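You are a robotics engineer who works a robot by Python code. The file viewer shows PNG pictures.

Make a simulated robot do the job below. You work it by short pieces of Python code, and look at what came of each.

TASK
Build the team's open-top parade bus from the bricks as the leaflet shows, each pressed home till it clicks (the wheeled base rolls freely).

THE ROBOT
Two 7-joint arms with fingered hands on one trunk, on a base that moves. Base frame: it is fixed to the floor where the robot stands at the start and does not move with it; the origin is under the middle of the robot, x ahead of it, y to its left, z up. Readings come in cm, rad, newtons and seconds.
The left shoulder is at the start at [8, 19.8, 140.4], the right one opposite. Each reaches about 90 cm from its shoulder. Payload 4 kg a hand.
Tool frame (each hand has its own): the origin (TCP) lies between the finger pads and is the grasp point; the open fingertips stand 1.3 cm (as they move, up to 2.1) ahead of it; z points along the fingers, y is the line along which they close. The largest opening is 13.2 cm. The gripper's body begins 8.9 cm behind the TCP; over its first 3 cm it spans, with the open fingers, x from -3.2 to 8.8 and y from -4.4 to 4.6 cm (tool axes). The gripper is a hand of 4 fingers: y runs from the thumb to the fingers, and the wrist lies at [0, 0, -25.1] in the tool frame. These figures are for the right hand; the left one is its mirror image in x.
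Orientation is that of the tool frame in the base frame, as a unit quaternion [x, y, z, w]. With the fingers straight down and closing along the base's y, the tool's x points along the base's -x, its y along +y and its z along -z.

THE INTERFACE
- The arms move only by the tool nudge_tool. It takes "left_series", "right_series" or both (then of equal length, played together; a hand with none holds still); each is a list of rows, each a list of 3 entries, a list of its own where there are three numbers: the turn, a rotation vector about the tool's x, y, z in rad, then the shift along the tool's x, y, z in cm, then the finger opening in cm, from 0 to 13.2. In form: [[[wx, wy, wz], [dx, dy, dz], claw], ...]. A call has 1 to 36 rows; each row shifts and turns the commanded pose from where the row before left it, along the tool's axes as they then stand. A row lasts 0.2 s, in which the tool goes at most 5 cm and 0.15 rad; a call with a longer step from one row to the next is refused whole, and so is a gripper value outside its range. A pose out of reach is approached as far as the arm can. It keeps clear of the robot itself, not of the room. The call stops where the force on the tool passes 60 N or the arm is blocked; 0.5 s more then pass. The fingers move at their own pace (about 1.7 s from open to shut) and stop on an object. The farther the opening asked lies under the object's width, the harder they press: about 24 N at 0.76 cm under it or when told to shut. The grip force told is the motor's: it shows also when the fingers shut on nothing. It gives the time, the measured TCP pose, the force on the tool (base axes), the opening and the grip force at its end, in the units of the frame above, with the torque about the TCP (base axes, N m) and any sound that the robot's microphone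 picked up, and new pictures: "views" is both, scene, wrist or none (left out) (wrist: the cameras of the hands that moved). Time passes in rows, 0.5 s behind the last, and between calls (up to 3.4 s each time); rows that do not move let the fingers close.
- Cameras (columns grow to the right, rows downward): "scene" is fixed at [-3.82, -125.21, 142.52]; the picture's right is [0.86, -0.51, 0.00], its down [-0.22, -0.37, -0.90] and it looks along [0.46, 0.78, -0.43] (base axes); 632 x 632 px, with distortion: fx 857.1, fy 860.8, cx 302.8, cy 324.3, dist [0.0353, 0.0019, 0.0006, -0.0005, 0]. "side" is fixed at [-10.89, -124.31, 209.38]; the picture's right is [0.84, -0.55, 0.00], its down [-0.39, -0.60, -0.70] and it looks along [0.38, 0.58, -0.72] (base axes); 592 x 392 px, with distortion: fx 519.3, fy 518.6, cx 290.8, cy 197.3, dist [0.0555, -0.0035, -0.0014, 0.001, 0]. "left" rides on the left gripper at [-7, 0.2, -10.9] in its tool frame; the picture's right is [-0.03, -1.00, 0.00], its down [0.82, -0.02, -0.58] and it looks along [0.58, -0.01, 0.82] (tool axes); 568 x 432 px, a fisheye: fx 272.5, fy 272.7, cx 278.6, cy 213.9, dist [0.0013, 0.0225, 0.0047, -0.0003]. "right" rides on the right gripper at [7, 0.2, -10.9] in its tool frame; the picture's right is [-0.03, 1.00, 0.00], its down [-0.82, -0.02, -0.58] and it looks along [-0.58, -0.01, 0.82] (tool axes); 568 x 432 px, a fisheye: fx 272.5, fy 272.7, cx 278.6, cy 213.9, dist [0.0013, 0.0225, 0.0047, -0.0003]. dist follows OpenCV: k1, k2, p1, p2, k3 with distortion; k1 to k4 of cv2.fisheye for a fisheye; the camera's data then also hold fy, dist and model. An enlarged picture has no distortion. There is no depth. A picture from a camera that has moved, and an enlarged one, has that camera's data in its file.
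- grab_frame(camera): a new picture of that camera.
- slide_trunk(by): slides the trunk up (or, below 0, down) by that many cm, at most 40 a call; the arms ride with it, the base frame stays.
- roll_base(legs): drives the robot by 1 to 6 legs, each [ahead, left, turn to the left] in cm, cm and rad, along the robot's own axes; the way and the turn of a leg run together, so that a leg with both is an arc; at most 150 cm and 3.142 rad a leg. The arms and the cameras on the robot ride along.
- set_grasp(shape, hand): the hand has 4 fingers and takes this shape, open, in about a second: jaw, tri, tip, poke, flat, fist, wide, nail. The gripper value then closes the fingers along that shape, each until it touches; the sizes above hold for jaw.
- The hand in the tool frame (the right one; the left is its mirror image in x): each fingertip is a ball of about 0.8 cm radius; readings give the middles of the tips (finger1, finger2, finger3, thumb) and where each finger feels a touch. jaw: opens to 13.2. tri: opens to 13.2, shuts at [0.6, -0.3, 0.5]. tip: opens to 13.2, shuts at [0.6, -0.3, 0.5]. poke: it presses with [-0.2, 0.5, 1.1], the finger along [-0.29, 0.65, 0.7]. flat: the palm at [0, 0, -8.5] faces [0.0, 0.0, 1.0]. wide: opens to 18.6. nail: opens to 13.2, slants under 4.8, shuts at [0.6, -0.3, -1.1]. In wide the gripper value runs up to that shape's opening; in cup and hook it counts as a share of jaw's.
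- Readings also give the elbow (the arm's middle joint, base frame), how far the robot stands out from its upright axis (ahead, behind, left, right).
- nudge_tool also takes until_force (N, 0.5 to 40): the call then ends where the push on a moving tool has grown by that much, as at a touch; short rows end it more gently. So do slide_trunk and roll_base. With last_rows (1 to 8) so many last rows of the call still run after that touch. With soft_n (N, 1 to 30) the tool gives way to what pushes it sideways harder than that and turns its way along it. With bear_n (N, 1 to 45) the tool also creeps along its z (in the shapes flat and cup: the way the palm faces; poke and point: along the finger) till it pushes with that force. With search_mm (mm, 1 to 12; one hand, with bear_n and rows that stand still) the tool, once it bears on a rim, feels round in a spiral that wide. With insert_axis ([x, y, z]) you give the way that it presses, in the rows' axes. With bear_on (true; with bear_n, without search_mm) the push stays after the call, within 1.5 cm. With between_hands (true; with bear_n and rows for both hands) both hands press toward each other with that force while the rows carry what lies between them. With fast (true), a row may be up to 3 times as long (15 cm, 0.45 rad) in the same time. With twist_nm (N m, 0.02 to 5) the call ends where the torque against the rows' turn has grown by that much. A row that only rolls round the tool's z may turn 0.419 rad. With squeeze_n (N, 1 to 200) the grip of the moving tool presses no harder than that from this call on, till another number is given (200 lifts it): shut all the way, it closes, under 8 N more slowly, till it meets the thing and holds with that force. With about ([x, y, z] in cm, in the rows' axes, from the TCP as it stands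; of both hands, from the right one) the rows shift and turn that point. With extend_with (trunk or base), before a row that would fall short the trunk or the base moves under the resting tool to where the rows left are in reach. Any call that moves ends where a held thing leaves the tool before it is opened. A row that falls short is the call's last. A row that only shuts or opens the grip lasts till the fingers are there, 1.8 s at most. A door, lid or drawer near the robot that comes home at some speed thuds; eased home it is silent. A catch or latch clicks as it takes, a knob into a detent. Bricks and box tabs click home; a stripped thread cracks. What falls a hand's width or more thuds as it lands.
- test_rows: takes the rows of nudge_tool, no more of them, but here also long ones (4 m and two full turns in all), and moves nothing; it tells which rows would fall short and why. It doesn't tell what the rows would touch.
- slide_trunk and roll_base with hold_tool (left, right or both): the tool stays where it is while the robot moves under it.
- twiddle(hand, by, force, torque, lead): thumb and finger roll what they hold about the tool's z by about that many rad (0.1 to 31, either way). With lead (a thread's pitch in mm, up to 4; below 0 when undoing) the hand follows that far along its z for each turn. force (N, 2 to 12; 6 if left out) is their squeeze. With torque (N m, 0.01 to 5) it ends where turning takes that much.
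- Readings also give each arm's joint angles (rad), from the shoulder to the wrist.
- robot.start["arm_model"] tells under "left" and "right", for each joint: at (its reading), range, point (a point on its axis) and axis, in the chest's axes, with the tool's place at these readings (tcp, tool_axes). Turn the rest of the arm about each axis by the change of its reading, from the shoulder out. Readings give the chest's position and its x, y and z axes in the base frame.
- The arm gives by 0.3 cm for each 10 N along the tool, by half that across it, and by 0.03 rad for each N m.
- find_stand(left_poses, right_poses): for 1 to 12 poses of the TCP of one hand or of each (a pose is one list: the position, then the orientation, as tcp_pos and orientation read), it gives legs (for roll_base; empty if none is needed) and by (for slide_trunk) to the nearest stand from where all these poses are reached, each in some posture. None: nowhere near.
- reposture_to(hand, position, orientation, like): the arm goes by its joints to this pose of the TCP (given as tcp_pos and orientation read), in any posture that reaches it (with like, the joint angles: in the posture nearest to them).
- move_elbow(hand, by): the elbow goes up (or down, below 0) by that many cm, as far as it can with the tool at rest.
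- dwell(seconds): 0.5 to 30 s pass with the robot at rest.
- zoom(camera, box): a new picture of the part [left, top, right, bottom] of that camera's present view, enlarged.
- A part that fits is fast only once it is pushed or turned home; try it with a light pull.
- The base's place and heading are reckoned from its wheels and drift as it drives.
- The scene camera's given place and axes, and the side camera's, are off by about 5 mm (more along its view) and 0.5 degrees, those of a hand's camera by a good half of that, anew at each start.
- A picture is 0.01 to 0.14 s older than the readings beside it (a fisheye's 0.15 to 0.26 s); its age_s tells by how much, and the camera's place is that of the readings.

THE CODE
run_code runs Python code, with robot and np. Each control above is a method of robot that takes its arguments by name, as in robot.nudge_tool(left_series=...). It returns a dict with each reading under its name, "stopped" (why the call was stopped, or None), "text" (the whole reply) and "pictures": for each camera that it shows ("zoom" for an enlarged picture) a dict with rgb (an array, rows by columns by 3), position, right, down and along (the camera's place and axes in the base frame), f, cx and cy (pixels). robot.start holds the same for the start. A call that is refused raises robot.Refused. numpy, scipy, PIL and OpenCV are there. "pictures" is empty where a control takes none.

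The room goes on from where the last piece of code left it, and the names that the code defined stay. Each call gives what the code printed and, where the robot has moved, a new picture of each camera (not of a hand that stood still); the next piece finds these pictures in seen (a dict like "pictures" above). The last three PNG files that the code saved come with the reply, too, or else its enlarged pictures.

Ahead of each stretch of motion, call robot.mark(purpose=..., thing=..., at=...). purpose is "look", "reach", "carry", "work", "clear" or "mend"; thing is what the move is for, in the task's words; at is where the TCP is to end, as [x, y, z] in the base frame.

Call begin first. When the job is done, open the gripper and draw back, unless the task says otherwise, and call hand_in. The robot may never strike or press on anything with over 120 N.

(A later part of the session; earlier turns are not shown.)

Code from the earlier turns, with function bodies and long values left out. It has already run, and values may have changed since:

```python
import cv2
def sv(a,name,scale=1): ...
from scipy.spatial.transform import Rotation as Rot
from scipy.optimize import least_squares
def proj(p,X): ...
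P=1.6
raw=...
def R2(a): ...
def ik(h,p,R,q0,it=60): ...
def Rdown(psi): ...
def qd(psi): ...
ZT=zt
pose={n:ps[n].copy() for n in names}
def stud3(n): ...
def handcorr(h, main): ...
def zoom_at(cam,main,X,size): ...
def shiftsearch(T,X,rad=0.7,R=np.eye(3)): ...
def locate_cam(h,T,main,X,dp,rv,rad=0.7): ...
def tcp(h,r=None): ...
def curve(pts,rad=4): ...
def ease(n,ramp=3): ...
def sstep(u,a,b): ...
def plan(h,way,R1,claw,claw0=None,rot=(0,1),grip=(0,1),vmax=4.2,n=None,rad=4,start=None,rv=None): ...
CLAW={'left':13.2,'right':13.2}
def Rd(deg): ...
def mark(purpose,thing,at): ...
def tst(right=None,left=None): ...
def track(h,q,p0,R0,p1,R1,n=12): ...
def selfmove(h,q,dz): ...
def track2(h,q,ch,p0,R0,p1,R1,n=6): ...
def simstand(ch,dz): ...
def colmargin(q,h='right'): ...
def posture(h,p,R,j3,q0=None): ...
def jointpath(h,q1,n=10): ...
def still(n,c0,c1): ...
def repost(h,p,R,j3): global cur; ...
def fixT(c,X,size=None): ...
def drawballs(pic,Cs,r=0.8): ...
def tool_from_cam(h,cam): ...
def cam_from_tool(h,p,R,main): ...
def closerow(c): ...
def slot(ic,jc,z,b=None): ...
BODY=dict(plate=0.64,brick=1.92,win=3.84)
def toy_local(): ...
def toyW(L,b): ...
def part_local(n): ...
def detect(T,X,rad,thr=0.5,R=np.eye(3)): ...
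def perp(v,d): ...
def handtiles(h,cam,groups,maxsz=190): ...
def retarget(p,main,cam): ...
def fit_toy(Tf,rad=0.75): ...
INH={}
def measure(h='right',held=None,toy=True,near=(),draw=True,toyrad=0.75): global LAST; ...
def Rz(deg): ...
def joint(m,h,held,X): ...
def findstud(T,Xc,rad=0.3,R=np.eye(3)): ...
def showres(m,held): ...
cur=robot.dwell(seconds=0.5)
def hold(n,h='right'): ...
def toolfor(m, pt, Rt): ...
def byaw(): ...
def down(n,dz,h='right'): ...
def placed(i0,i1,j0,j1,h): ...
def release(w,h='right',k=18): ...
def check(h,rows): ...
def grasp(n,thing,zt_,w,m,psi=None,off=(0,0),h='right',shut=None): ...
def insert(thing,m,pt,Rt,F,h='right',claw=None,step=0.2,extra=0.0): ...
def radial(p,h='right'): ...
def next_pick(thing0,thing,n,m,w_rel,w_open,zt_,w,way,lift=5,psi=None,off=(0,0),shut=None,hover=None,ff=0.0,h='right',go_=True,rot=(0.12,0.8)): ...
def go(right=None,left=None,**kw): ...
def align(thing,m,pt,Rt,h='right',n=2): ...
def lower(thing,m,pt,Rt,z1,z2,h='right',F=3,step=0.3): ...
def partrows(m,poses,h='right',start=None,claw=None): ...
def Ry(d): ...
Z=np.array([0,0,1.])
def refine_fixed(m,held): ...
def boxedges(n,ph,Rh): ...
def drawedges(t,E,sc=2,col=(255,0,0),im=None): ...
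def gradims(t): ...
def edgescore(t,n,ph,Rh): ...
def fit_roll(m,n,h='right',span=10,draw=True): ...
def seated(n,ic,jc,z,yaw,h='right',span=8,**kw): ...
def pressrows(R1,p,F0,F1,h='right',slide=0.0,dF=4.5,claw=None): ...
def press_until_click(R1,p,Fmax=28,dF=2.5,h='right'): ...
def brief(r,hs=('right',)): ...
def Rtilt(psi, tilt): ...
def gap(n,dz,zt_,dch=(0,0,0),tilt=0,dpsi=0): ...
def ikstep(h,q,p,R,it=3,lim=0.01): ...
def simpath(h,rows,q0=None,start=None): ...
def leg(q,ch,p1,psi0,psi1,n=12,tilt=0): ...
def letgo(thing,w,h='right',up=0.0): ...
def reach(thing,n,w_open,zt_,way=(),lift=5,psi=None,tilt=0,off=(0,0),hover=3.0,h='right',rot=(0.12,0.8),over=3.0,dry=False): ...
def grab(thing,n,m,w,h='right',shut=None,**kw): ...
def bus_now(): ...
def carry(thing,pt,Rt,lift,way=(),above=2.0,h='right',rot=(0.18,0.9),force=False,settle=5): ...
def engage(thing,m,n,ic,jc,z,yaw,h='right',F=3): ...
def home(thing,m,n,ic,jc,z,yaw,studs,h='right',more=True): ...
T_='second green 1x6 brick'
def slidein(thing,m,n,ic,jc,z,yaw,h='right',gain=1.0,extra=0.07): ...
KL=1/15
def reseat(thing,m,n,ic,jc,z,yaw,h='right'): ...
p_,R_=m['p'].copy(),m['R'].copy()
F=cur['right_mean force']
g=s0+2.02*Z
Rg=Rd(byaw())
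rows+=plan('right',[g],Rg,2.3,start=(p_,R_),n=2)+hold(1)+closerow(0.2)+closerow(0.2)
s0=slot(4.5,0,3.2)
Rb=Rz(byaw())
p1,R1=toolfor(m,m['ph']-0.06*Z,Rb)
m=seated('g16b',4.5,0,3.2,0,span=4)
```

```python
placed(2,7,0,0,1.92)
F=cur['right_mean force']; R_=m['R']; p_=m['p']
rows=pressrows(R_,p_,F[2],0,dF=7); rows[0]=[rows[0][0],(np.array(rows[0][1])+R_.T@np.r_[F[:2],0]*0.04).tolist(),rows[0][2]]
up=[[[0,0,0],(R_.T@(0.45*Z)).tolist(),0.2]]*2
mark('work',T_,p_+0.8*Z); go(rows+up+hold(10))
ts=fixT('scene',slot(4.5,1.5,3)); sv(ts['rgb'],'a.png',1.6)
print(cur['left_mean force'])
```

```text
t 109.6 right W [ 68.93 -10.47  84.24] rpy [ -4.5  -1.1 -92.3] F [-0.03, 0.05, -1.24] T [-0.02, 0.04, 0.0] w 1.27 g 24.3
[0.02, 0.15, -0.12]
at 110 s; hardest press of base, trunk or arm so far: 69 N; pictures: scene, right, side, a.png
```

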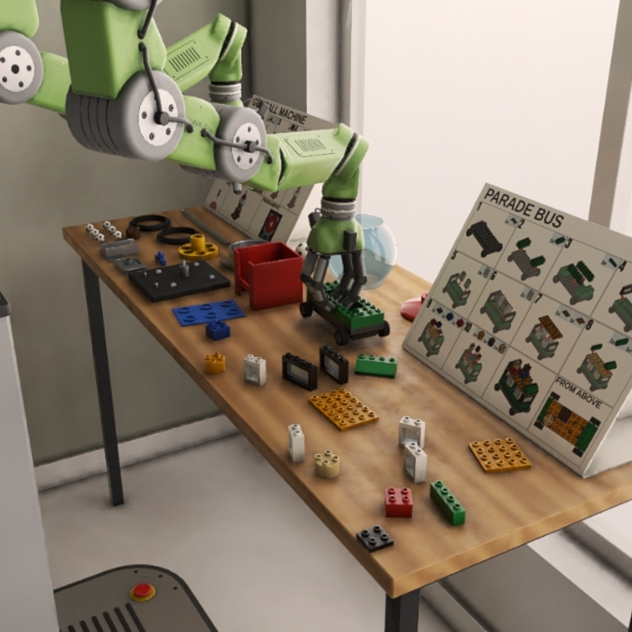

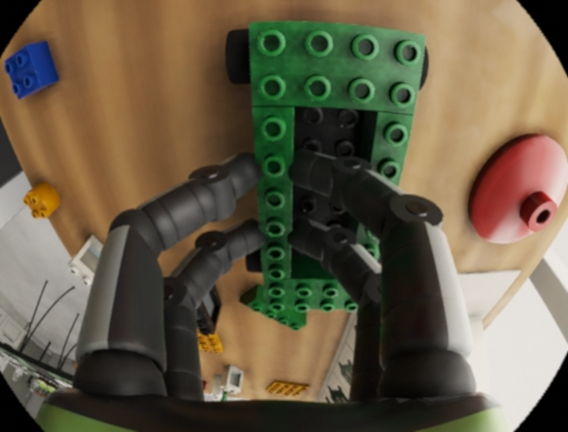

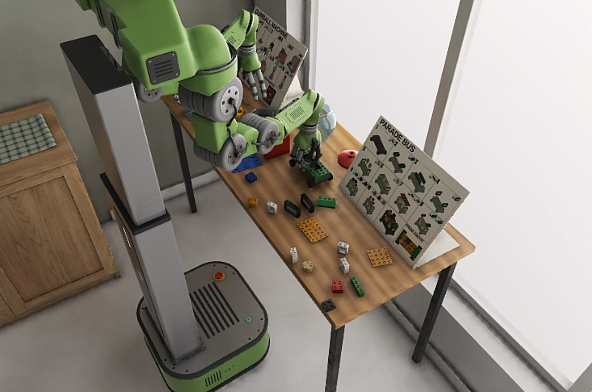

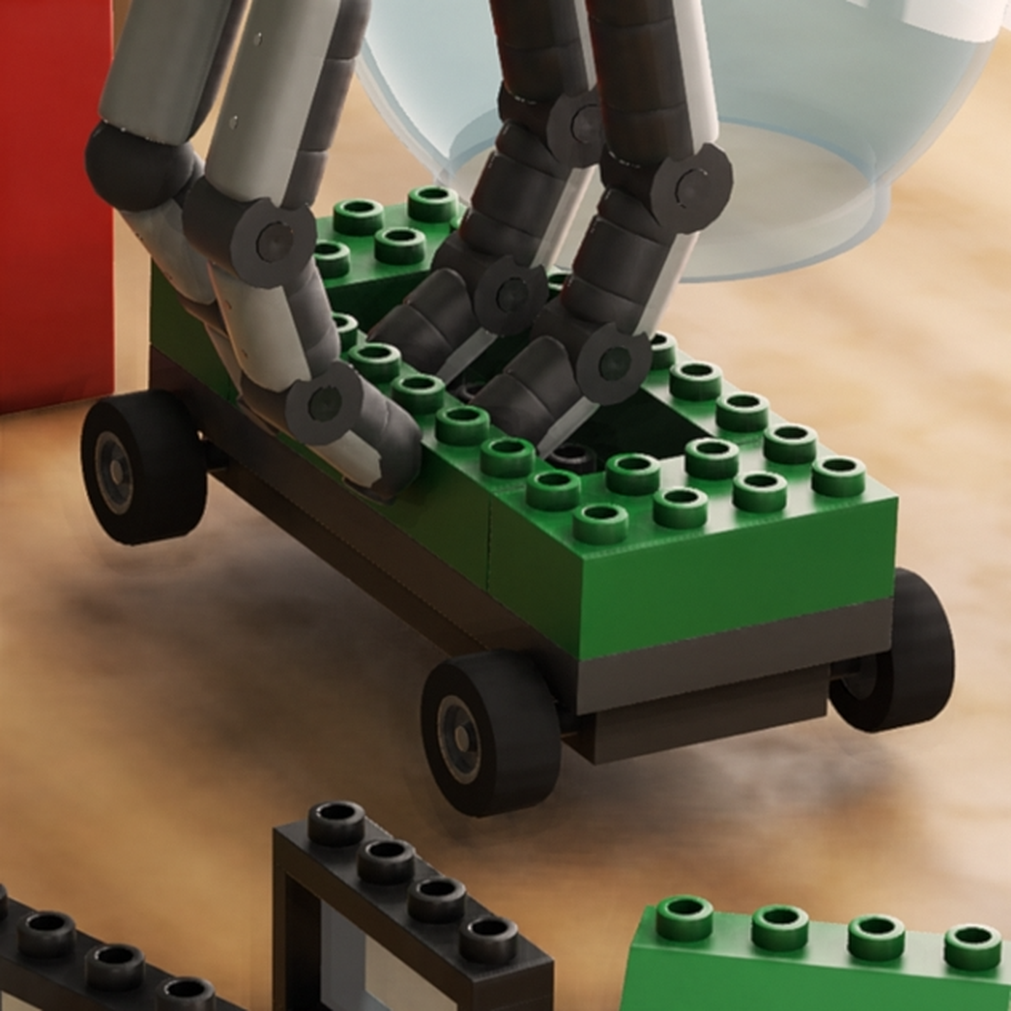

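```python
mark('clear',T_,p_); go([[[0,0,0],(R_.T@(-0.45*Z)).tolist(),0.2]]*2+hold(1)+closerow(2.7))
ts=fixT('scene',np.r_[pose['bw1'][:2],ZT+2]); sv(drawedges(ts,boxedges('bw1',np.r_[pose['bw1'][:2],ZT],Rz(np.degrees(pose['bw1'][2])))),'a.png')
reach('black window','bw1',2.7,3.9,lift=5.5,hover=2.6,over=1.5,dry=True)
```

```text
t 111.7 right W [ 68.9  -10.41  83.33] rpy [ -4.4  -1.1 -92.1] F [-0.36, 0.05, 1.26] T [0.05, -0.03, 0.0] w 2.93 g 0.1
11 rows; column gap 4.5 joint margin 0.35 3 every row is in reach
NOT MOVED
at 112 s; hardest press of base, trunk or arm so far: 69 N; pictures: scene, right, side, a.png
```

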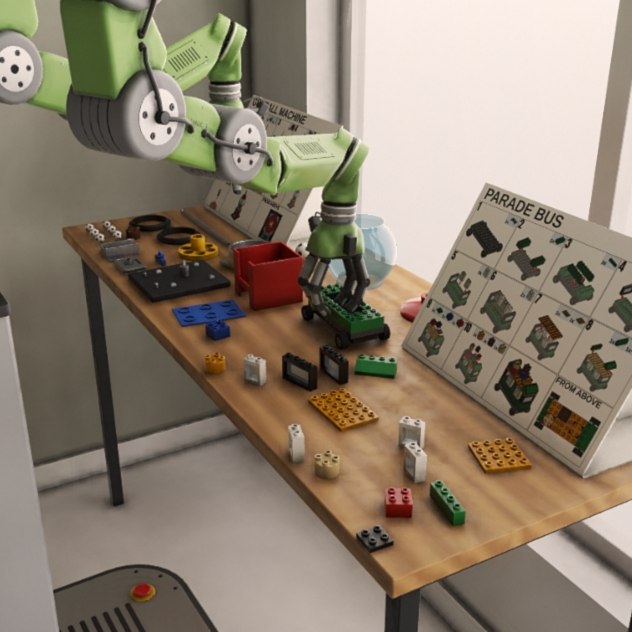

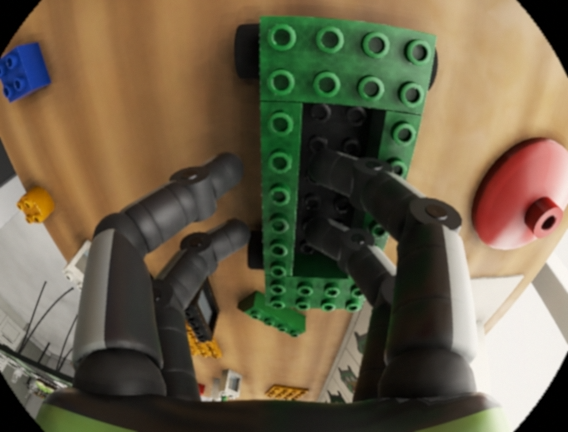

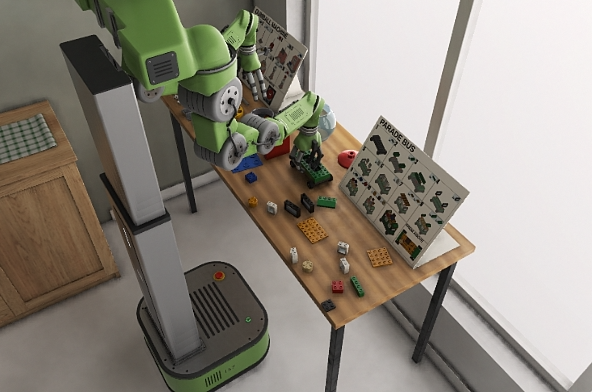

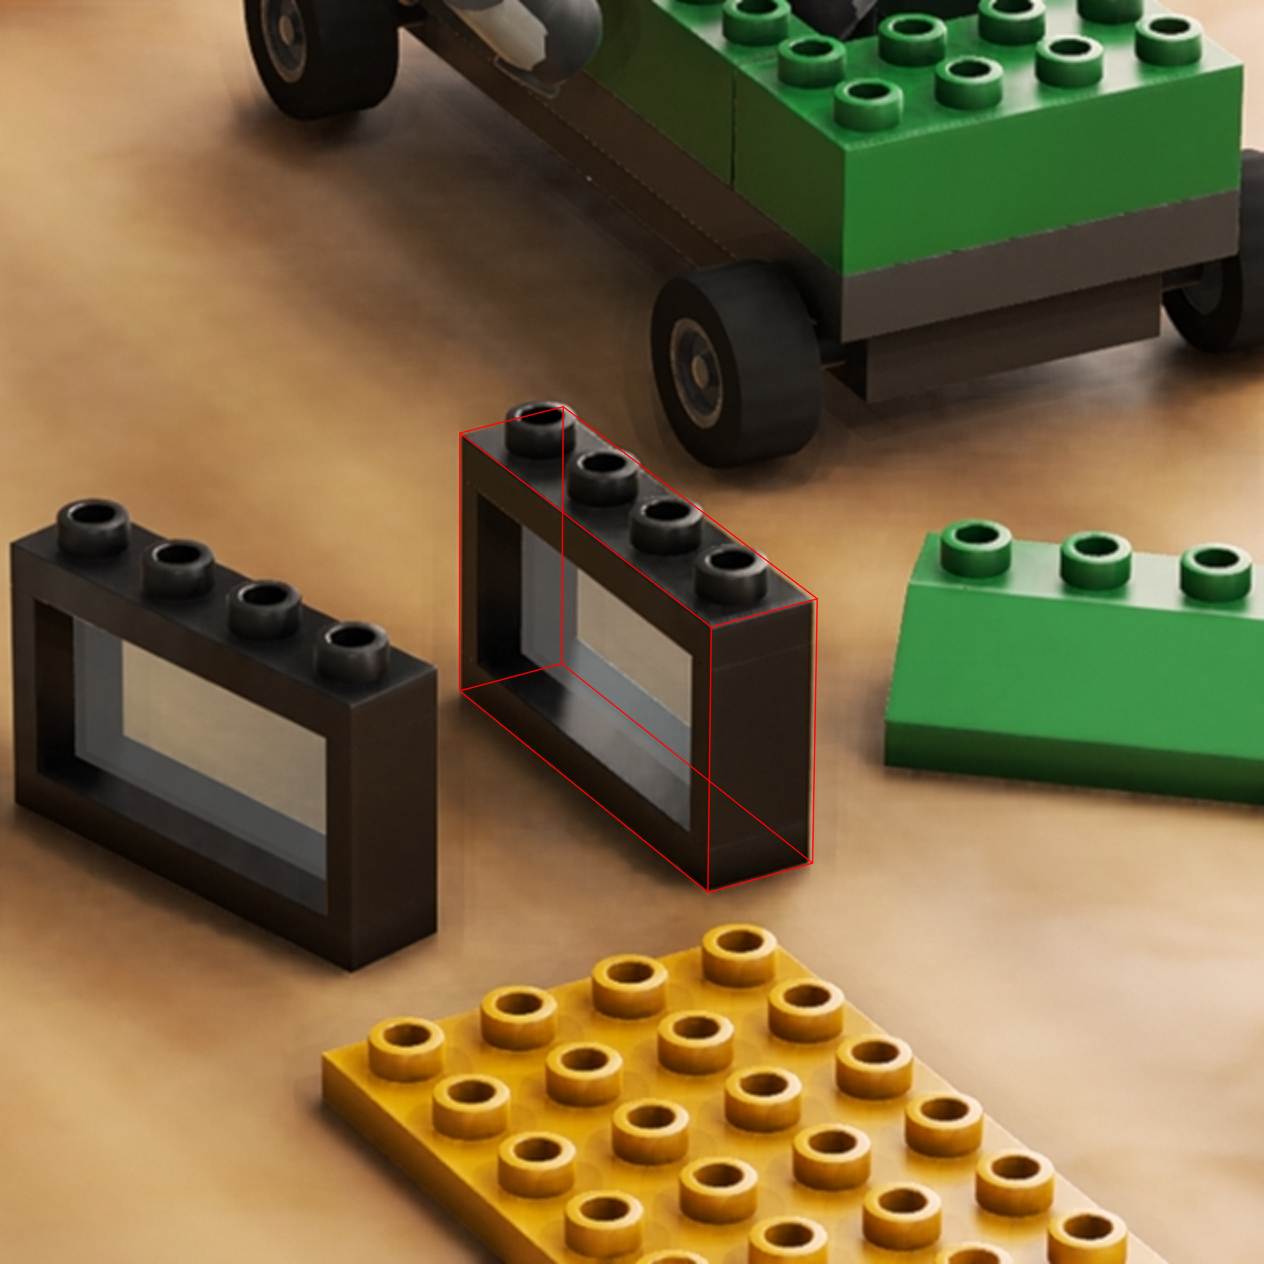

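```python
T_='black window'
if reach(T_,'bw1',2.6,3.95,lift=5,hover=2.6,over=1.5):
    m=measure('right',None,toy=False,near=['bw1','bw2','p46','slope'],draw=False); bus_now()
    if grab(T_,'bw1',m,1.6):
        Rb=Rz(byaw()+90)
        if carry(T_,slot(9,1.5,5.12+1.3),Rb,12,above=1.5,rot=(0.3,0.9)):
            m=seated('bw1',9,1.5,5.12,90,span=5)
```

```text
11 rows; column gap 4.5 joint margin 0.35 3 every row is in reach
t 114.3 right W [ 60.62 -23.98  84.74] rpy [ -0.1  -0.1 -91.8] F [-0.38, -0.22, -0.47] T [0.01, 0.0, 0.0] w 2.73 g 0.0
[-0.152, -0.66, 1.274, 0.916, 0.59, -1.857, 0.768] gap 4.4
tool seen [ 60.768 -24.091  84.732] minus reading [ 0.148 -0.111 -0.008] rot [ 0.001  0.001 -0.001] n 20 / 20 0.0017
bus [ 71.545 -10.475] -94.44 [7, 3] 0.01
t 116.8 right W [ 60.92 -23.8   82.21] rpy [ -0.2  -0.1 -91.8] F [0.11, -0.11, 0.14] T [0.03, -0.01, -0.02] w 1.34 g 23.5
[[1.79, 0.79, 0.35], [-1.76, 0.82, 0.35], [-1.83, -0.73, 0.42], [1.8, -0.82, 0.36]]
27 rows; column gap 4.5 joint margin 0.29 3 every row is in reach
t 122.3 right W [ 70.74 -17.42  88.7 ] rpy [ 0.1 -0.6 -4.1] F [-0.19, -0.05, -0.43] T [-0.02, 0.0, 0.0] w 1.34 g 23.5
bus [ 71.549 -10.468] -94.45 moved [0.004 0.007] [23, 20] 0.0115
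tool seen [ 70.778 -17.378  88.699] minus reading [ 0.038  0.042 -0.001] rot [ 0.001 -0.003 -0.002] n 27 / 27 0.0039
held n [4, 1, 2] res [[0.005, 0.005, 0.004, 0.002], [0.018], [0.01, 0.028]]
held at [ 71.005 -17.419  84.881] rpy [ 0.28 -1.16 -4.36] in hand [-0.182 -0.04   3.821]
roll change 0.0 per camera [-0.25  1.    0.25]
latest shift [-0.008 -0.006 -0.002] [1, 2]
ERROR from seat (along, across, up) [-0.22  -0.009  1.499] roll pitch yaw [ 0.28 -1.16  0.1 ]
at 122 s; hardest press of base, trunk or arm so far: 69 N; pictures: scene, right, side, e.png
```

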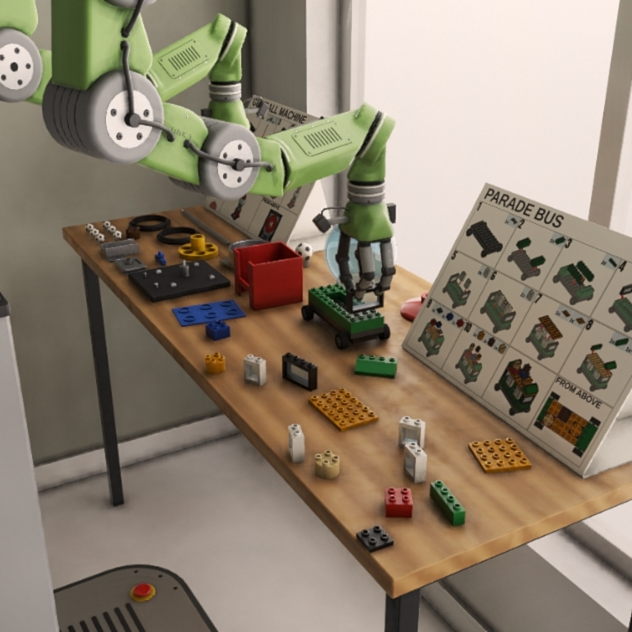

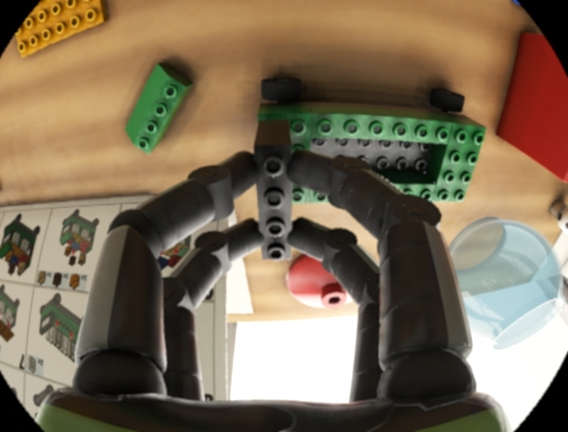

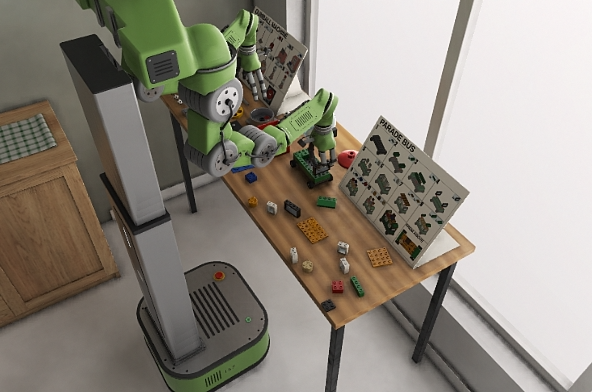

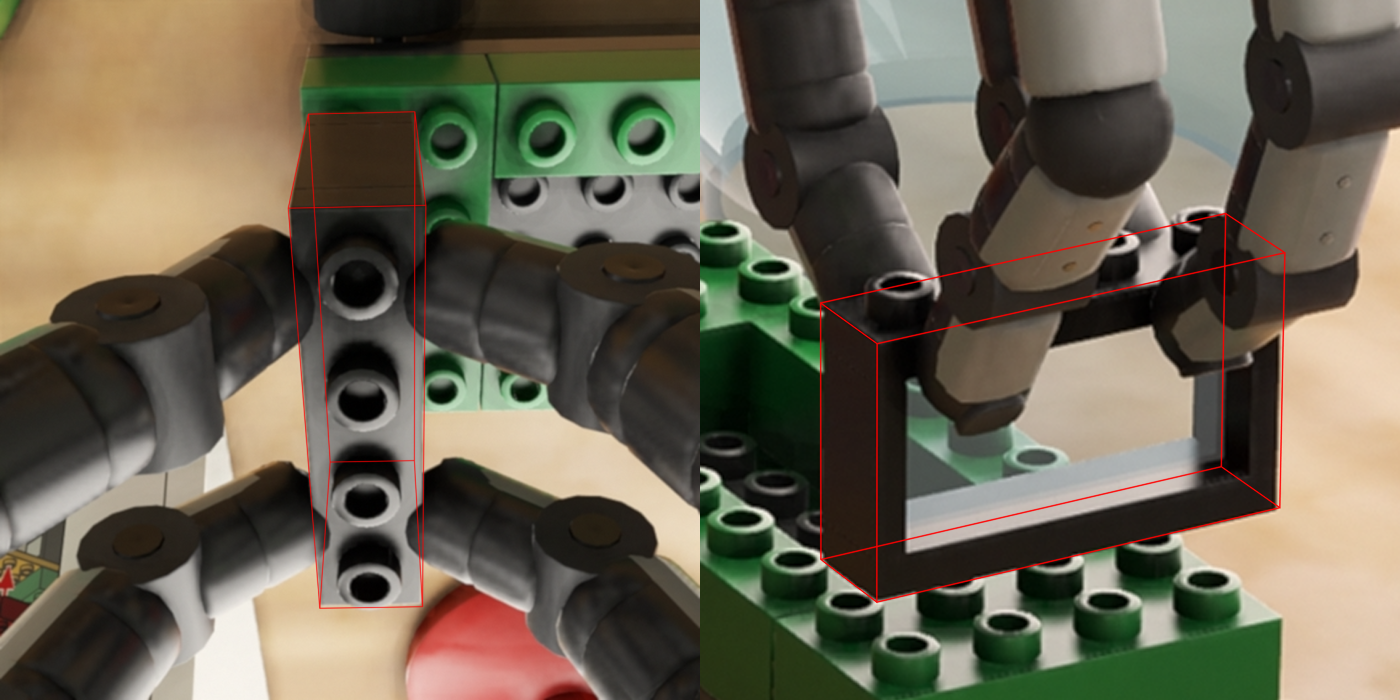

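```python
GAP=0.03
def edgesamples(n,o):
    lx,ly=raw[n][0]*P/2-GAP,raw[n][1]*P/2-GAP; hz=BODY[raw[n][2]]; lo=np.array([-lx,-ly,0]); hi=np.array([lx,ly,hz]); Ls=[];Ds=[];Is=[]; eid=0
    for ax in range(3):
        b,c=[k for k in range(3) if k!=ax]
        for sb in(0,1):
            for sc_ in(0,1):
                eid+=1
                vb=((o[b]-hi[b]) if sb else (lo[b]-o[b]))/np.linalg.norm(o); vc=((o[c]-hi[c]) if sc_ else (lo[c]-o[c]))/np.linalg.norm(o)
                if max(vb,vc)<0.06: continue
                if n=='slope':
                    if ax==0 and sb==0 and sc_==1: continue
                    if ax!=0 and not((ax==1 and sc_==0) or (ax==2 and sc_==1)): continue
                k=max(3,int((hi[ax]-lo[ax])/0.12)); L=np.zeros((k,3)); L[:,ax]=np.linspace(lo[ax]+0.1,hi[ax]-0.1,k); L[:,b]=(lo,hi)[sb][b]; L[:,c]=(lo,hi)[sc_][c]
                Ls.append(L); Ds.append(np.tile(np.eye(3)[ax],(k,1))); Is+=[eid]*k
    return np.vstack(Ls),np.vstack(Ds),np.array(Is)
def edgeobs(t,n,ph,Rh,rad):
    L,D,I=edgesamples(n,Rh.T@(t['position']-ph)); W=L@Rh.T+ph; uv=proj(t,W); d=proj(t,W+0.1*D@Rh.T)-uv; d/=np.linalg.norm(d,axis=1,keepdims=True); nr=np.c_[-d[:,1],d[:,0]]
    ppc=t['f']/((W-t['position'])@t['along']); s_=np.linspace(-1,1,41); Q=uv[:,None,:]+nr[:,None,:]*(s_[None,:]*rad*ppc[:,None])[...,None]
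    gx,gy=gradims(t); rm=lambda g:cv2.remap(g,Q[...,0].astype(np.float32),Q[...,1].astype(np.float32),cv2.INTER_LINEAR)
    GX,GY=rm(gx),rm(gy); nn=np.linalg.norm(GX*nr[:,0,None,None]+GY*nr[:,1,None,None],axis=2); tt=np.linalg.norm(GX*d[:,0,None,None]+GY*d[:,1,None,None],axis=2)
    v=(nn-1.5*tt)*np.exp(-0.7*s_**2); k=v.argmax(1); vm=v.max(1); ok=(vm>0.025)&(k>1)&(k<39)
    return L[ok],Q[np.arange(len(k)),k][ok],nr[ok],ppc[ok],I[ok]
def edgefit(m,n,h='right',draw=True,rads=(0.16,0.09,0.06),verbose=False):
    Lh=part_local(n); ph,Rh=m['ph'],m['Rh']; main=robot.grab_frame(camera=h)['pictures'][h]
    W=np.vstack([np.array(e) for e in boxedges(n,ph,Rh)]); t0=retarget(handtiles(h,m['cam'],[W])[0],main,m['cam']); TT_=[t0]+m['Tf']
    SO=[(t['position'],detect([t],Lh@Rh.T+ph,0.25,0.5),w) for t,w in zip([m['T'][-1]]+m['Tf'],(0.005,0.015,0.02))]; SO=[o for o in SO if o[1]]
    c=Lh.mean(0); cw=Rh@c+ph
    def PR(y): R=Rot.from_rotvec(y[3:6]).as_matrix()@Rh; return cw+y[:3]-R@c,R
    y=np.zeros(9)
    for rad in rads:
        EO=[edgeobs(t,n,PR(y)[0]+(y[6:] if k else 0),PR(y)[1],rad) for k,t in enumerate(TT_[:2])]
        def parts(y):
            p,R=PR(y); r=[]
            for k,(t,(L,Q,nr,ppc,I)) in enumerate(zip(TT_,EO)):
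                r.append(((proj(t,L@R.T+p+(y[6:] if k else 0))-Q)*nr).sum(1)/ppc if len(L) else np.zeros(0))
            return r
        def f(y):
            p,R=PR(y); r=[a/0.02 for a in parts(y)]
            for o,d,w in SO: r.append(perp(Lh[[k for k,_,_ in d]]@R.T+p+(y[6:] if w>0.01 else 0)-o,np.array([x[1] for x in d])).ravel()/w)
            return np.concatenate(r+[y[6:]/0.01,y[3:6]/0.05])
        y=least_squares(f,y,loss='cauchy',f_scale=1.0).x
    if verbose:
        for a,E in zip(parts(y),EO): print({int(i):(int((E[4]==i).sum()),round(float(np.median(a[E[4]==i])),3)) for i in np.unique(E[4])})
    m['ph'],m['Rh']=PR(y); INH[h]=(m['R'].T@(m['ph']-m['p']),m['R'].T@m['Rh']); print('edge fit turn',np.degrees(Rh.T@y[3:6]).round(2),'lag',y[6:])
    if draw:
        E=boxedges(n,m['ph'],m['Rh']); uv=proj(m['Tf'][0],cw-[0,0,1.5])[0].astype(int)*2; im2=drawedges(m['Tf'][0],E)
        x0=int(np.clip(uv[0]-350,0,1264-700)); y0=int(np.clip(uv[1]-350,0,1264-700))
        sv(np.hstack([cv2.resize(drawedges(t0,E),(700,700),interpolation=cv2.INTER_AREA),im2[y0:y0+700,x0:x0+700]]),'e.png')
    return m
def boxedges(n,ph,Rh):
    lx,ly=raw[n][0]*P/2-GAP,raw[n][1]*P/2-GAP; hz=BODY[raw[n][2]]
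    V=np.array([[sx*lx,sy*ly,z] for sx in(-1,1) for sy in(-1,1) for z in(0,hz)])@Rh.T+ph
    return [(V[a],V[b]) for a in range(8) for b in range(a) if bin(a^b).count('1')==1]
def report(m,ic,jc,z,yaw):
    m['err']=Rz(byaw()).T@(m['ph']-slot(ic,jc,z)); m['rpy']=Rot.from_matrix(Rz(byaw()+yaw).T@m['Rh']).as_euler('xyz',degrees=True)
    print('ERROR from seat (along, across, up)',m['err'],'roll pitch yaw',m['rpy'].round(2)); return m
m=report(edgefit(m,'bw1',verbose=True),9,1.5,5.12,90)
```

```text
{2: (42, -0.003), 4: (40, 0.003), 5: (12, 0.005), 6: (12, 0.001), 8: (10, 0.023), 9: (31, 0.001), 10: (31, -0.009)}
{1: (44, 0.004), 2: (22, -0.024), 4: (16, -0.027), 5: (12, -0.01), 6: (11, 0.0), 9: (30, 0.01), 10: (26, -0.003), 11: (23, 0.002)}
edge fit turn [0.12 0.42 0.08] lag [ 0.02  -0.002 -0.051]
ERROR from seat (along, across, up) [-0.234 -0.061  1.54 ] roll pitch yaw [ 0.4  -0.75  0.18]
at 122 s; hardest press of base, trunk or arm so far: 69 N; pictures: e.png
```

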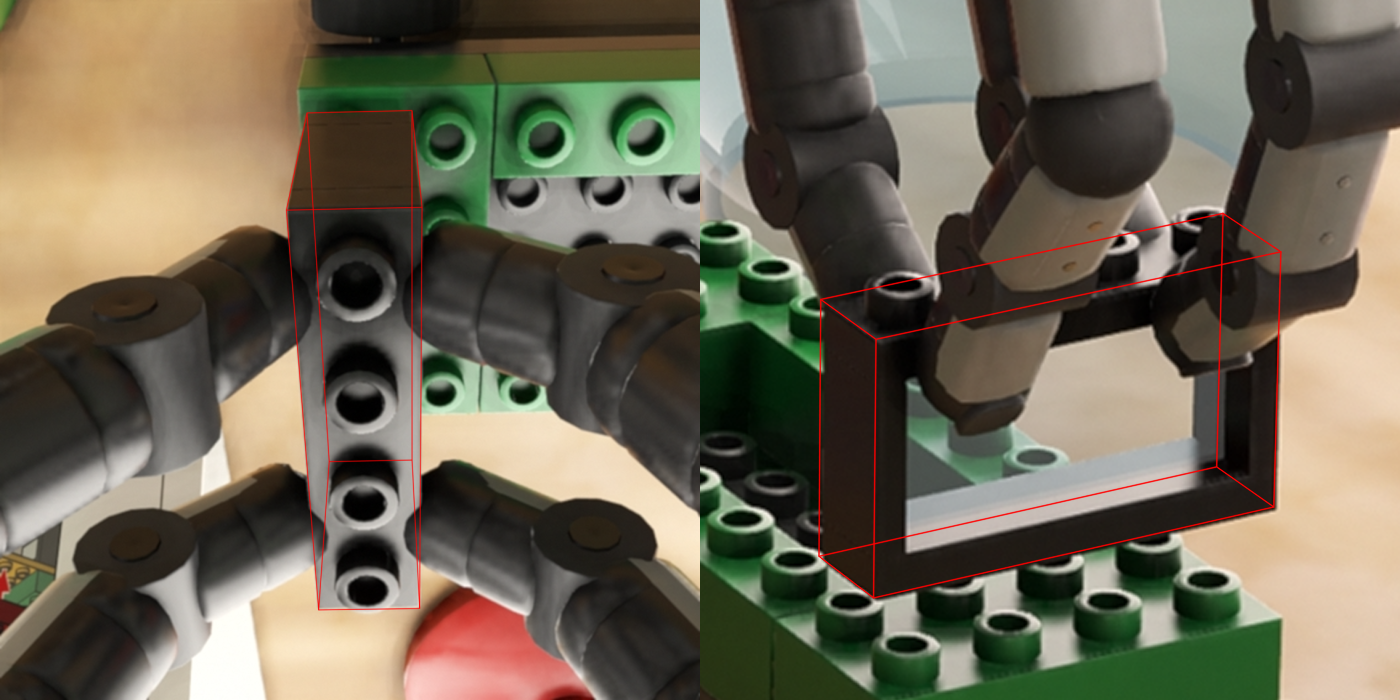

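```python
_es=edgesamples
def edgesamples(n,o):
    L,D,I=_es(n,o); return L+[0,0,-0.02],D,I
for GAP in (0.03,0.04,0.05):
    print(GAP); mm=report(edgefit(dict(m),'bw1',verbose=True,draw=False),9,1.5,5.12,90)
```

```text
0.03
{2: (42, -0.003), 4: (39, 0.01), 5: (12, 0.003), 6: (12, -0.006), 8: (12, 0.014), 9: (31, -0.001), 10: (31, -0.008)}
{1: (45, 0.005), 2: (23, -0.024), 4: (16, -0.028), 5: (12, -0.013), 6: (11, -0.004), 9: (30, 0.009), 10: (26, -0.003), 11: (23, 0.002)}
edge fit turn [-0.01 -0.03 -0.01] lag [ 0.006 -0.01  -0.016]
ERROR from seat (along, across, up) [-0.232 -0.054  1.532] roll pitch yaw [ 0.39 -0.78  0.17]
0.04
{2: (42, -0.008), 4: (39, 0.016), 5: (12, 0.002), 6: (12, -0.006), 8: (12, 0.015), 9: (31, -0.004), 10: (31, -0.002)}
{1: (44, 0.007), 2: (24, -0.03), 4: (16, -0.026), 5: (12, -0.011), 6: (11, 0.001), 9: (30, 0.009), 10: (28, 0.002), 11: (23, -0.004)}
edge fit turn [-0.24 -0.02 -0.13] lag [ 0.004 -0.037 -0.033]
ERROR from seat (along, across, up) [-0.214 -0.074  1.56 ] roll pitch yaw [ 0.16 -0.77  0.05]
0.05
{2: (45, -0.008), 4: (38, 0.026), 5: (12, -0.006), 6: (12, 0.01), 8: (11, 0.016), 9: (31, -0.006), 10: (32, -0.0)}
{1: (44, 0.008), 2: (25, -0.025), 4: (18, -0.016), 5: (12, -0.007), 6: (11, -0.002), 9: (30, 0.015), 10: (30, 0.008), 11: (23, -0.014)}
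edge fit turn [-0.2 -0.1 -0.2] lag [ 0.067 -0.003 -0.11 ]
ERROR from seat (along, across, up) [-0.214 -0.107  1.611] roll pitch yaw [ 0.2  -0.85 -0.02]
at 122 s; hardest press of base, trunk or arm so far: 69 N; pictures: 483_zoom.png, 485_zoom.png, 487_zoom.png
```

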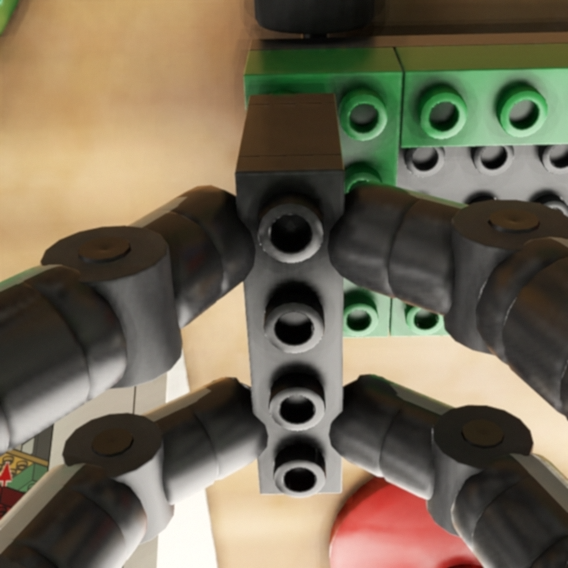

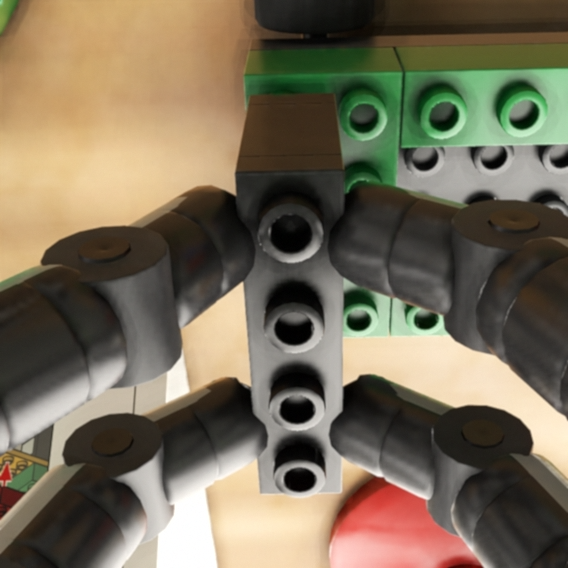

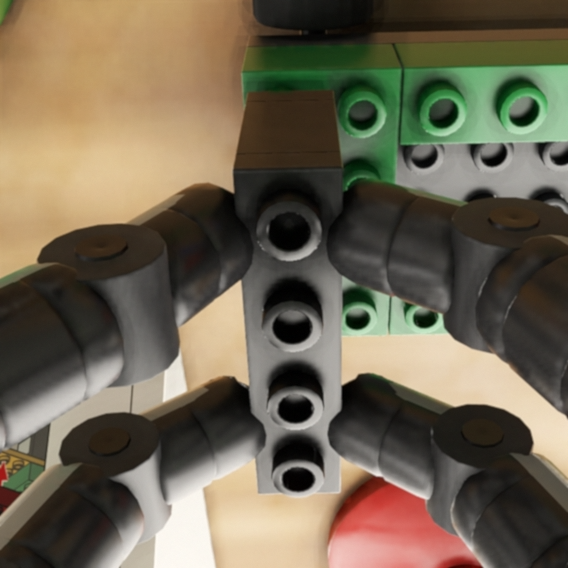

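```python
GAP=0.025
def seated(n,ic,jc,z,yaw,h='right',span=0,**kw):
    ed=raw[n][1]==1 or n=='slope'; kw.setdefault('draw',not ed)
    m=measure(h,n,**kw)
    if ed:
        if span>=6: m=fit_roll(m,n,h,span,draw=False)
        m=edgefit(m,n,h)
    return report(refine_fixed(m,n),ic,jc,z,yaw)
m=report(refine_fixed(edgefit(m,'bw1',draw=False),'bw1'),9,1.5,5.12,90)
def align(thing,m,ic,jc,z,yaw,up=0.58,h='right',n=3,rot=True):
    Rt=Rz(byaw()+yaw) if rot else m['Rh']; p1,R1=toolfor(m,slot(ic,jc,z+up),Rt)
    z0=m['p'][2]; way=[np.r_[p1[:2],p1[2]+0.35*(z0-p1[2])],p1] if z0-p1[2]>0.3 else [p1]
    mark('carry',thing,p1); go(**{h:plan(h,way,R1,CLAW[h],start=(m['p'],m['R']),n=n,rot=(0,0.7),rad=0.1)+hold(5,h)})
align(T_,m,9,1.5,5.12,90)
m=seated('bw1',9,1.5,5.12,90)
```

```text
edge fit turn [ 0.07 -0.04  0.03] lag [ 0.003 -0.002 -0.003]
latest shift [ 0.003 -0.007 -0.019] [2, 2]
ERROR from seat (along, across, up) [-0.23  -0.04   1.496] roll pitch yaw [ 0.47 -0.78  0.21]
t 124.0 right W [ 70.85 -17.72  87.76] rpy [-0.6  0.4 -4.2] F [-0.12, -0.02, -0.05] T [-0.01, -0.02, 0.01] w 1.34 g 24.3
bus [ 71.545 -10.468] -94.49 moved [-0.004  0.   ] [17, 18] 0.012
tool seen [ 70.866 -17.728  87.819] minus reading [ 0.016 -0.008  0.059] rot [ 0.001 -0.001 -0.   ] n 27 / 27 0.0033
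held n [4, 1, 2] res [[0.004, 0.004, 0.003, 0.001], [0.022], [0.003, 0.025]]
held at [ 71.021 -17.801  83.998] rpy [-0.3  -0.11 -4.4 ] in hand [-0.185 -0.025  3.82 ]
edge fit turn [0.03 0.43 0.13] lag [ 0.005  0.    -0.002]
latest shift [ 0.003  0.004 -0.005] [2, 2]
ERROR from seat (along, across, up) [0.152 0.018 0.607] roll pitch yaw [-0.27  0.32  0.22]
at 124 s; hardest press of base, trunk or arm so far: 69 N; pictures: scene, right, side, e.png
```

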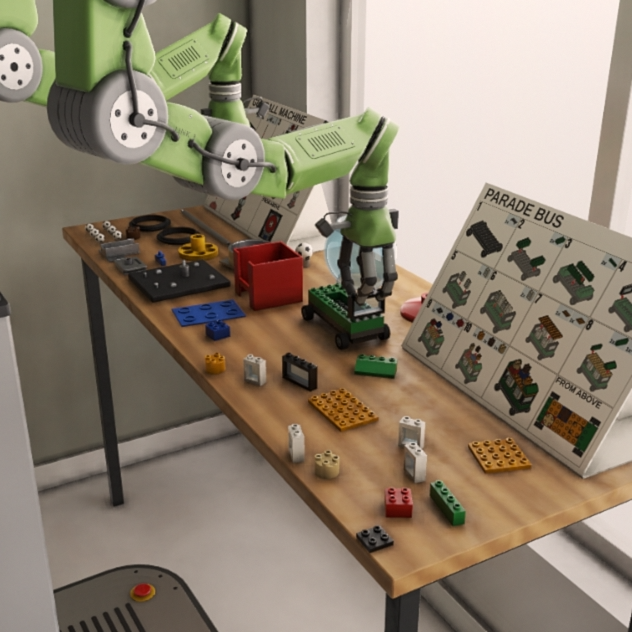

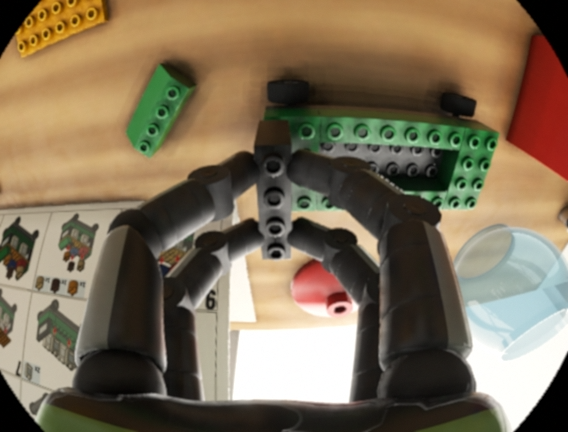

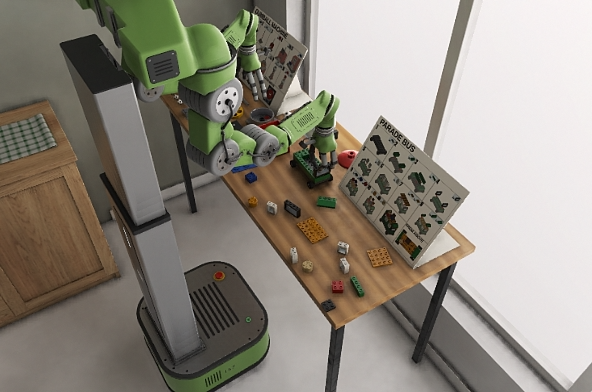

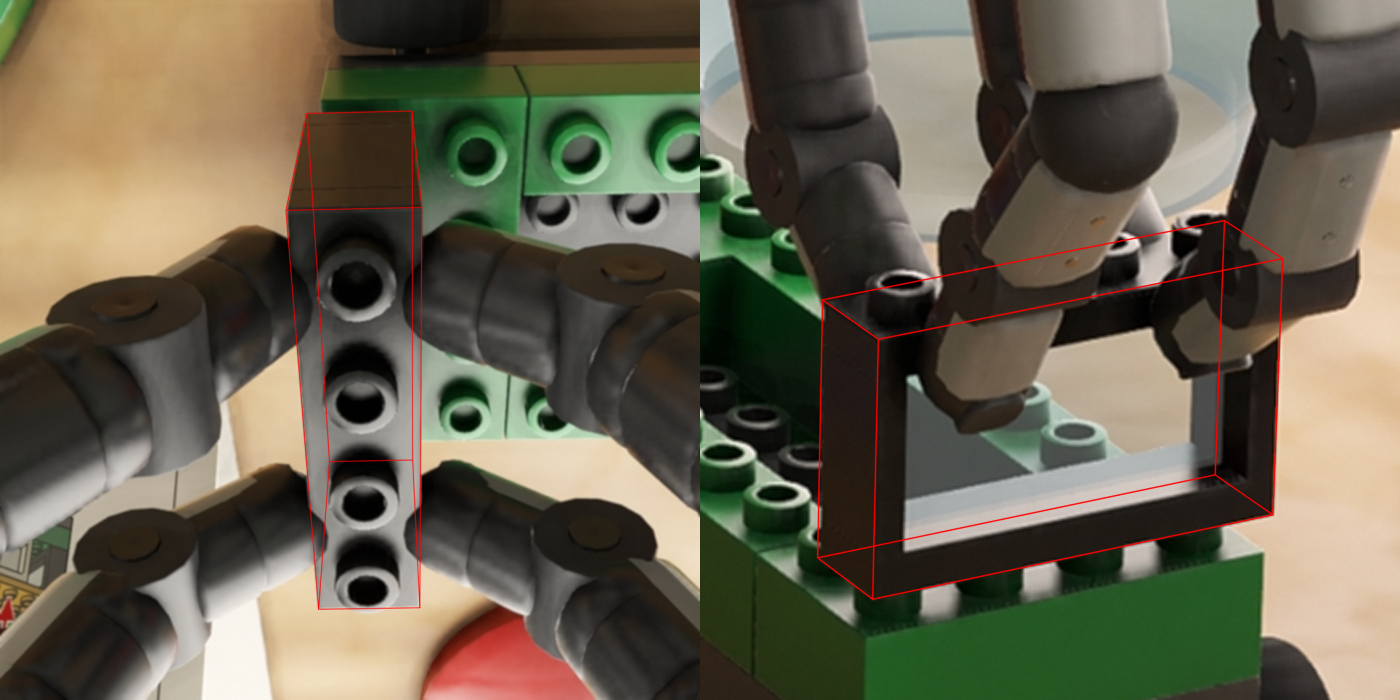

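```python
print(cur['right_joint angles'],cur['chest position'],cur['chest axes'])
cur=robot.dwell(seconds=1.5); brief(cur); print(cur['right_joint angles'],cur['chest position'],cur['chest axes'])
m=seated('bw1',9,1.5,5.12,90)
```

```text
[-0.264, -0.108, 0.998, 0.709, 0.637, -1.965, -0.595] [20.95, -8.97, 139.97] [[1.0, -0.0053, -0.0021], [0.0053, 1.0, -0.0006], [0.0021, 0.0006, 1.0]]
t 125.5 right W [ 70.86 -17.72  87.77] rpy [-0.6  0.4 -4.2] F [-0.11, 0.19, -0.13] T [-0.01, -0.01, -0.01] w 1.34 g 23.7
[-0.264, -0.108, 0.998, 0.709, 0.637, -1.965, -0.595] [20.95, -8.97, 139.97] [[1.0, -0.0053, -0.0021], [0.0053, 1.0, -0.0006], [0.0021, 0.0006, 1.0]]
bus [ 71.546 -10.467] -94.48 moved [0.001 0.001] [16, 18] 0.0119
tool seen [ 70.873 -17.725  87.817] minus reading [ 0.013 -0.005  0.047] rot [ 0.001 -0.001 -0.   ] n 26 / 26 0.0034
held n [4, 1, 2] res [[0.004, 0.004, 0.003, 0.001], [0.02], [0.003, 0.026]]
held at [ 71.026 -17.796  83.998] rpy [-0.27 -0.11 -4.38] in hand [-0.184 -0.024  3.819]
edge fit turn [-0.04  0.45  0.09] lag [-0.     0.003 -0.002]
latest shift [ 0.001  0.004 -0.005] [2, 2]
ERROR from seat (along, across, up) [0.152 0.017 0.609] roll pitch yaw [-0.31  0.34  0.18]
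at 126 s; hardest press of base, trunk or arm so far: 69 N; pictures: scene, side, e.png
```

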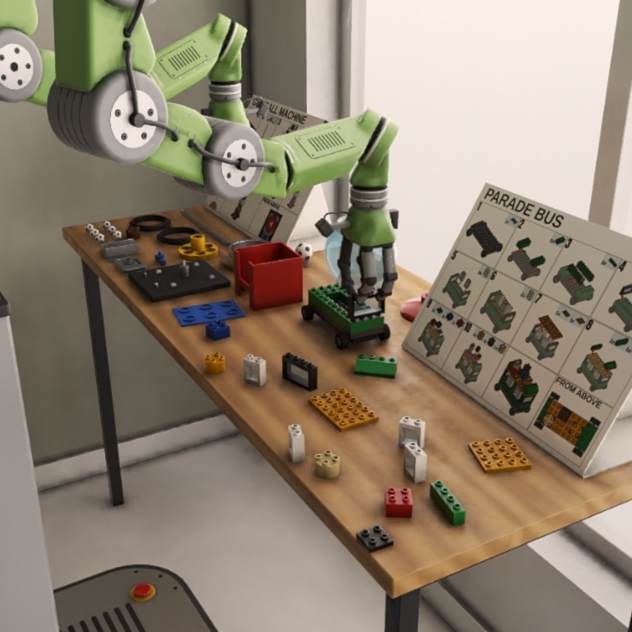

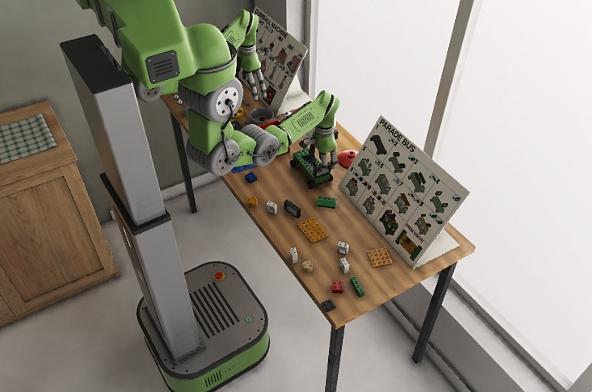

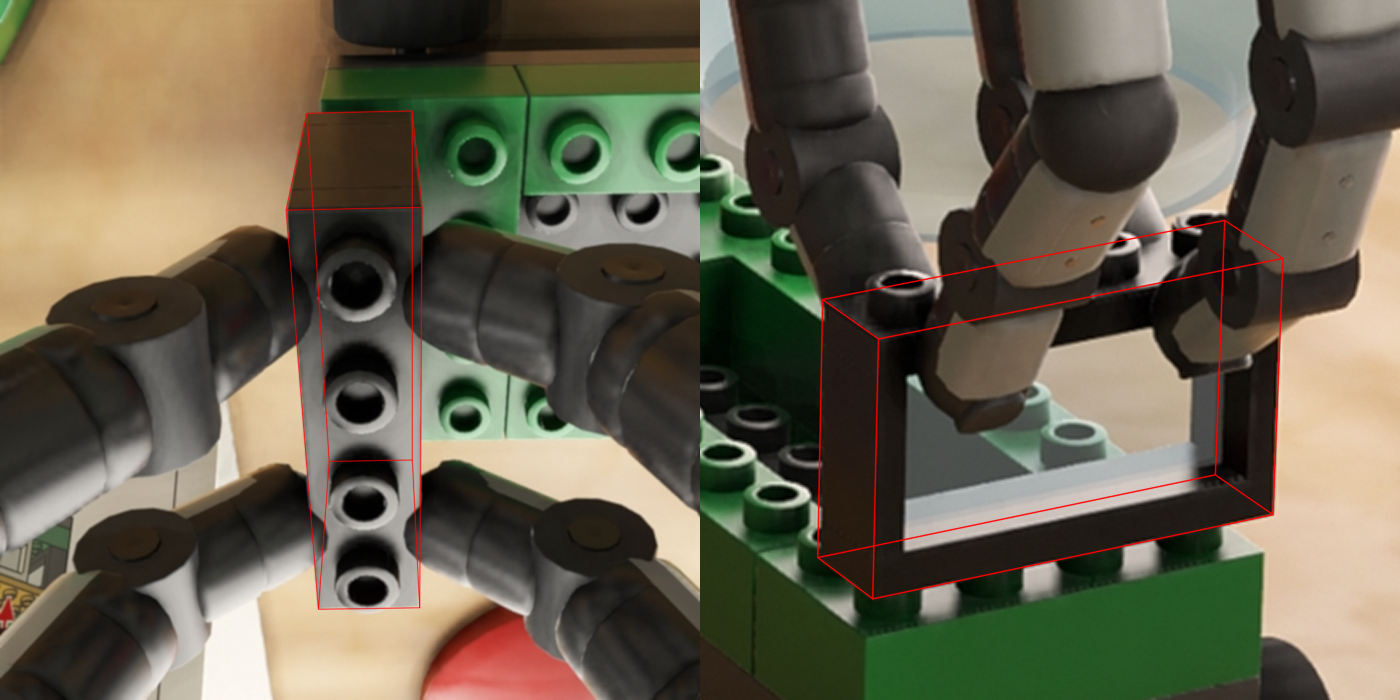

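```python
LOG=[]
def tweak(thing,m,n,ic,jc,z,yaw,up=0.52,gain=0.8,h='right'):
    d=Rz(byaw())@np.r_[-gain*m['err'][:2],up-m['err'][2]]; p0=m['ph'].copy(); q0=np.array(cur[h+'_joint angles'])
    mark('carry',thing,m['p']+d); go(**{h:[[[0,0,0],(m['R'].T@d/2).tolist(),CLAW[h]]]*2+hold(4,h)})
    m=seated(n,ic,jc,z,yaw,h); LOG.append((d,m['ph']-p0)); print('asked',d,'got',m['ph']-p0,'dq',np.array(cur[h+'_joint angles'])-q0); return m
m=tweak(T_,m,'bw1',9,1.5,5.12,90)
```

```text
t 126.8 right W [ 70.76 -17.75  87.6 ] rpy [-0.6  0.4 -4.2] F [-0.07, -0.33, -0.03] T [-0.01, 0.0, -0.02] w 1.34 g 24.0
bus [ 71.547 -10.467] -94.46 moved [0.001 0.001] [16, 17] 0.0124
tool seen [ 70.868 -17.568  87.658] minus reading [0.108 0.182 0.058] rot [ 0.002 -0.001  0.   ] n 26 / 26 0.004
held n [4, 1, 2] res [[0.003, 0.004, 0.002, 0.0], [0.025], [0.005, 0.02]]
held at [ 71.006 -17.637  83.851] rpy [-0.25  0.01 -4.36] in hand [-0.17  -0.027  3.807]
edge fit turn [0.21 0.3  0.22] lag [0.007 0.003 0.001]
latest shift [-0.     0.007 -0.002] [2, 2]
ERROR from seat (along, across, up) [-0.024 -0.003  0.461] roll pitch yaw [-0.04  0.31  0.32]
asked [-0.004  0.122 -0.089] got [-0.003  0.177 -0.148] dq [-0.003  0.003 -0.003 -0.004 -0.003  0.005  0.   ]
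at 127 s; hardest press of base, trunk or arm so far: 69 N; pictures: scene, side, e.png
```

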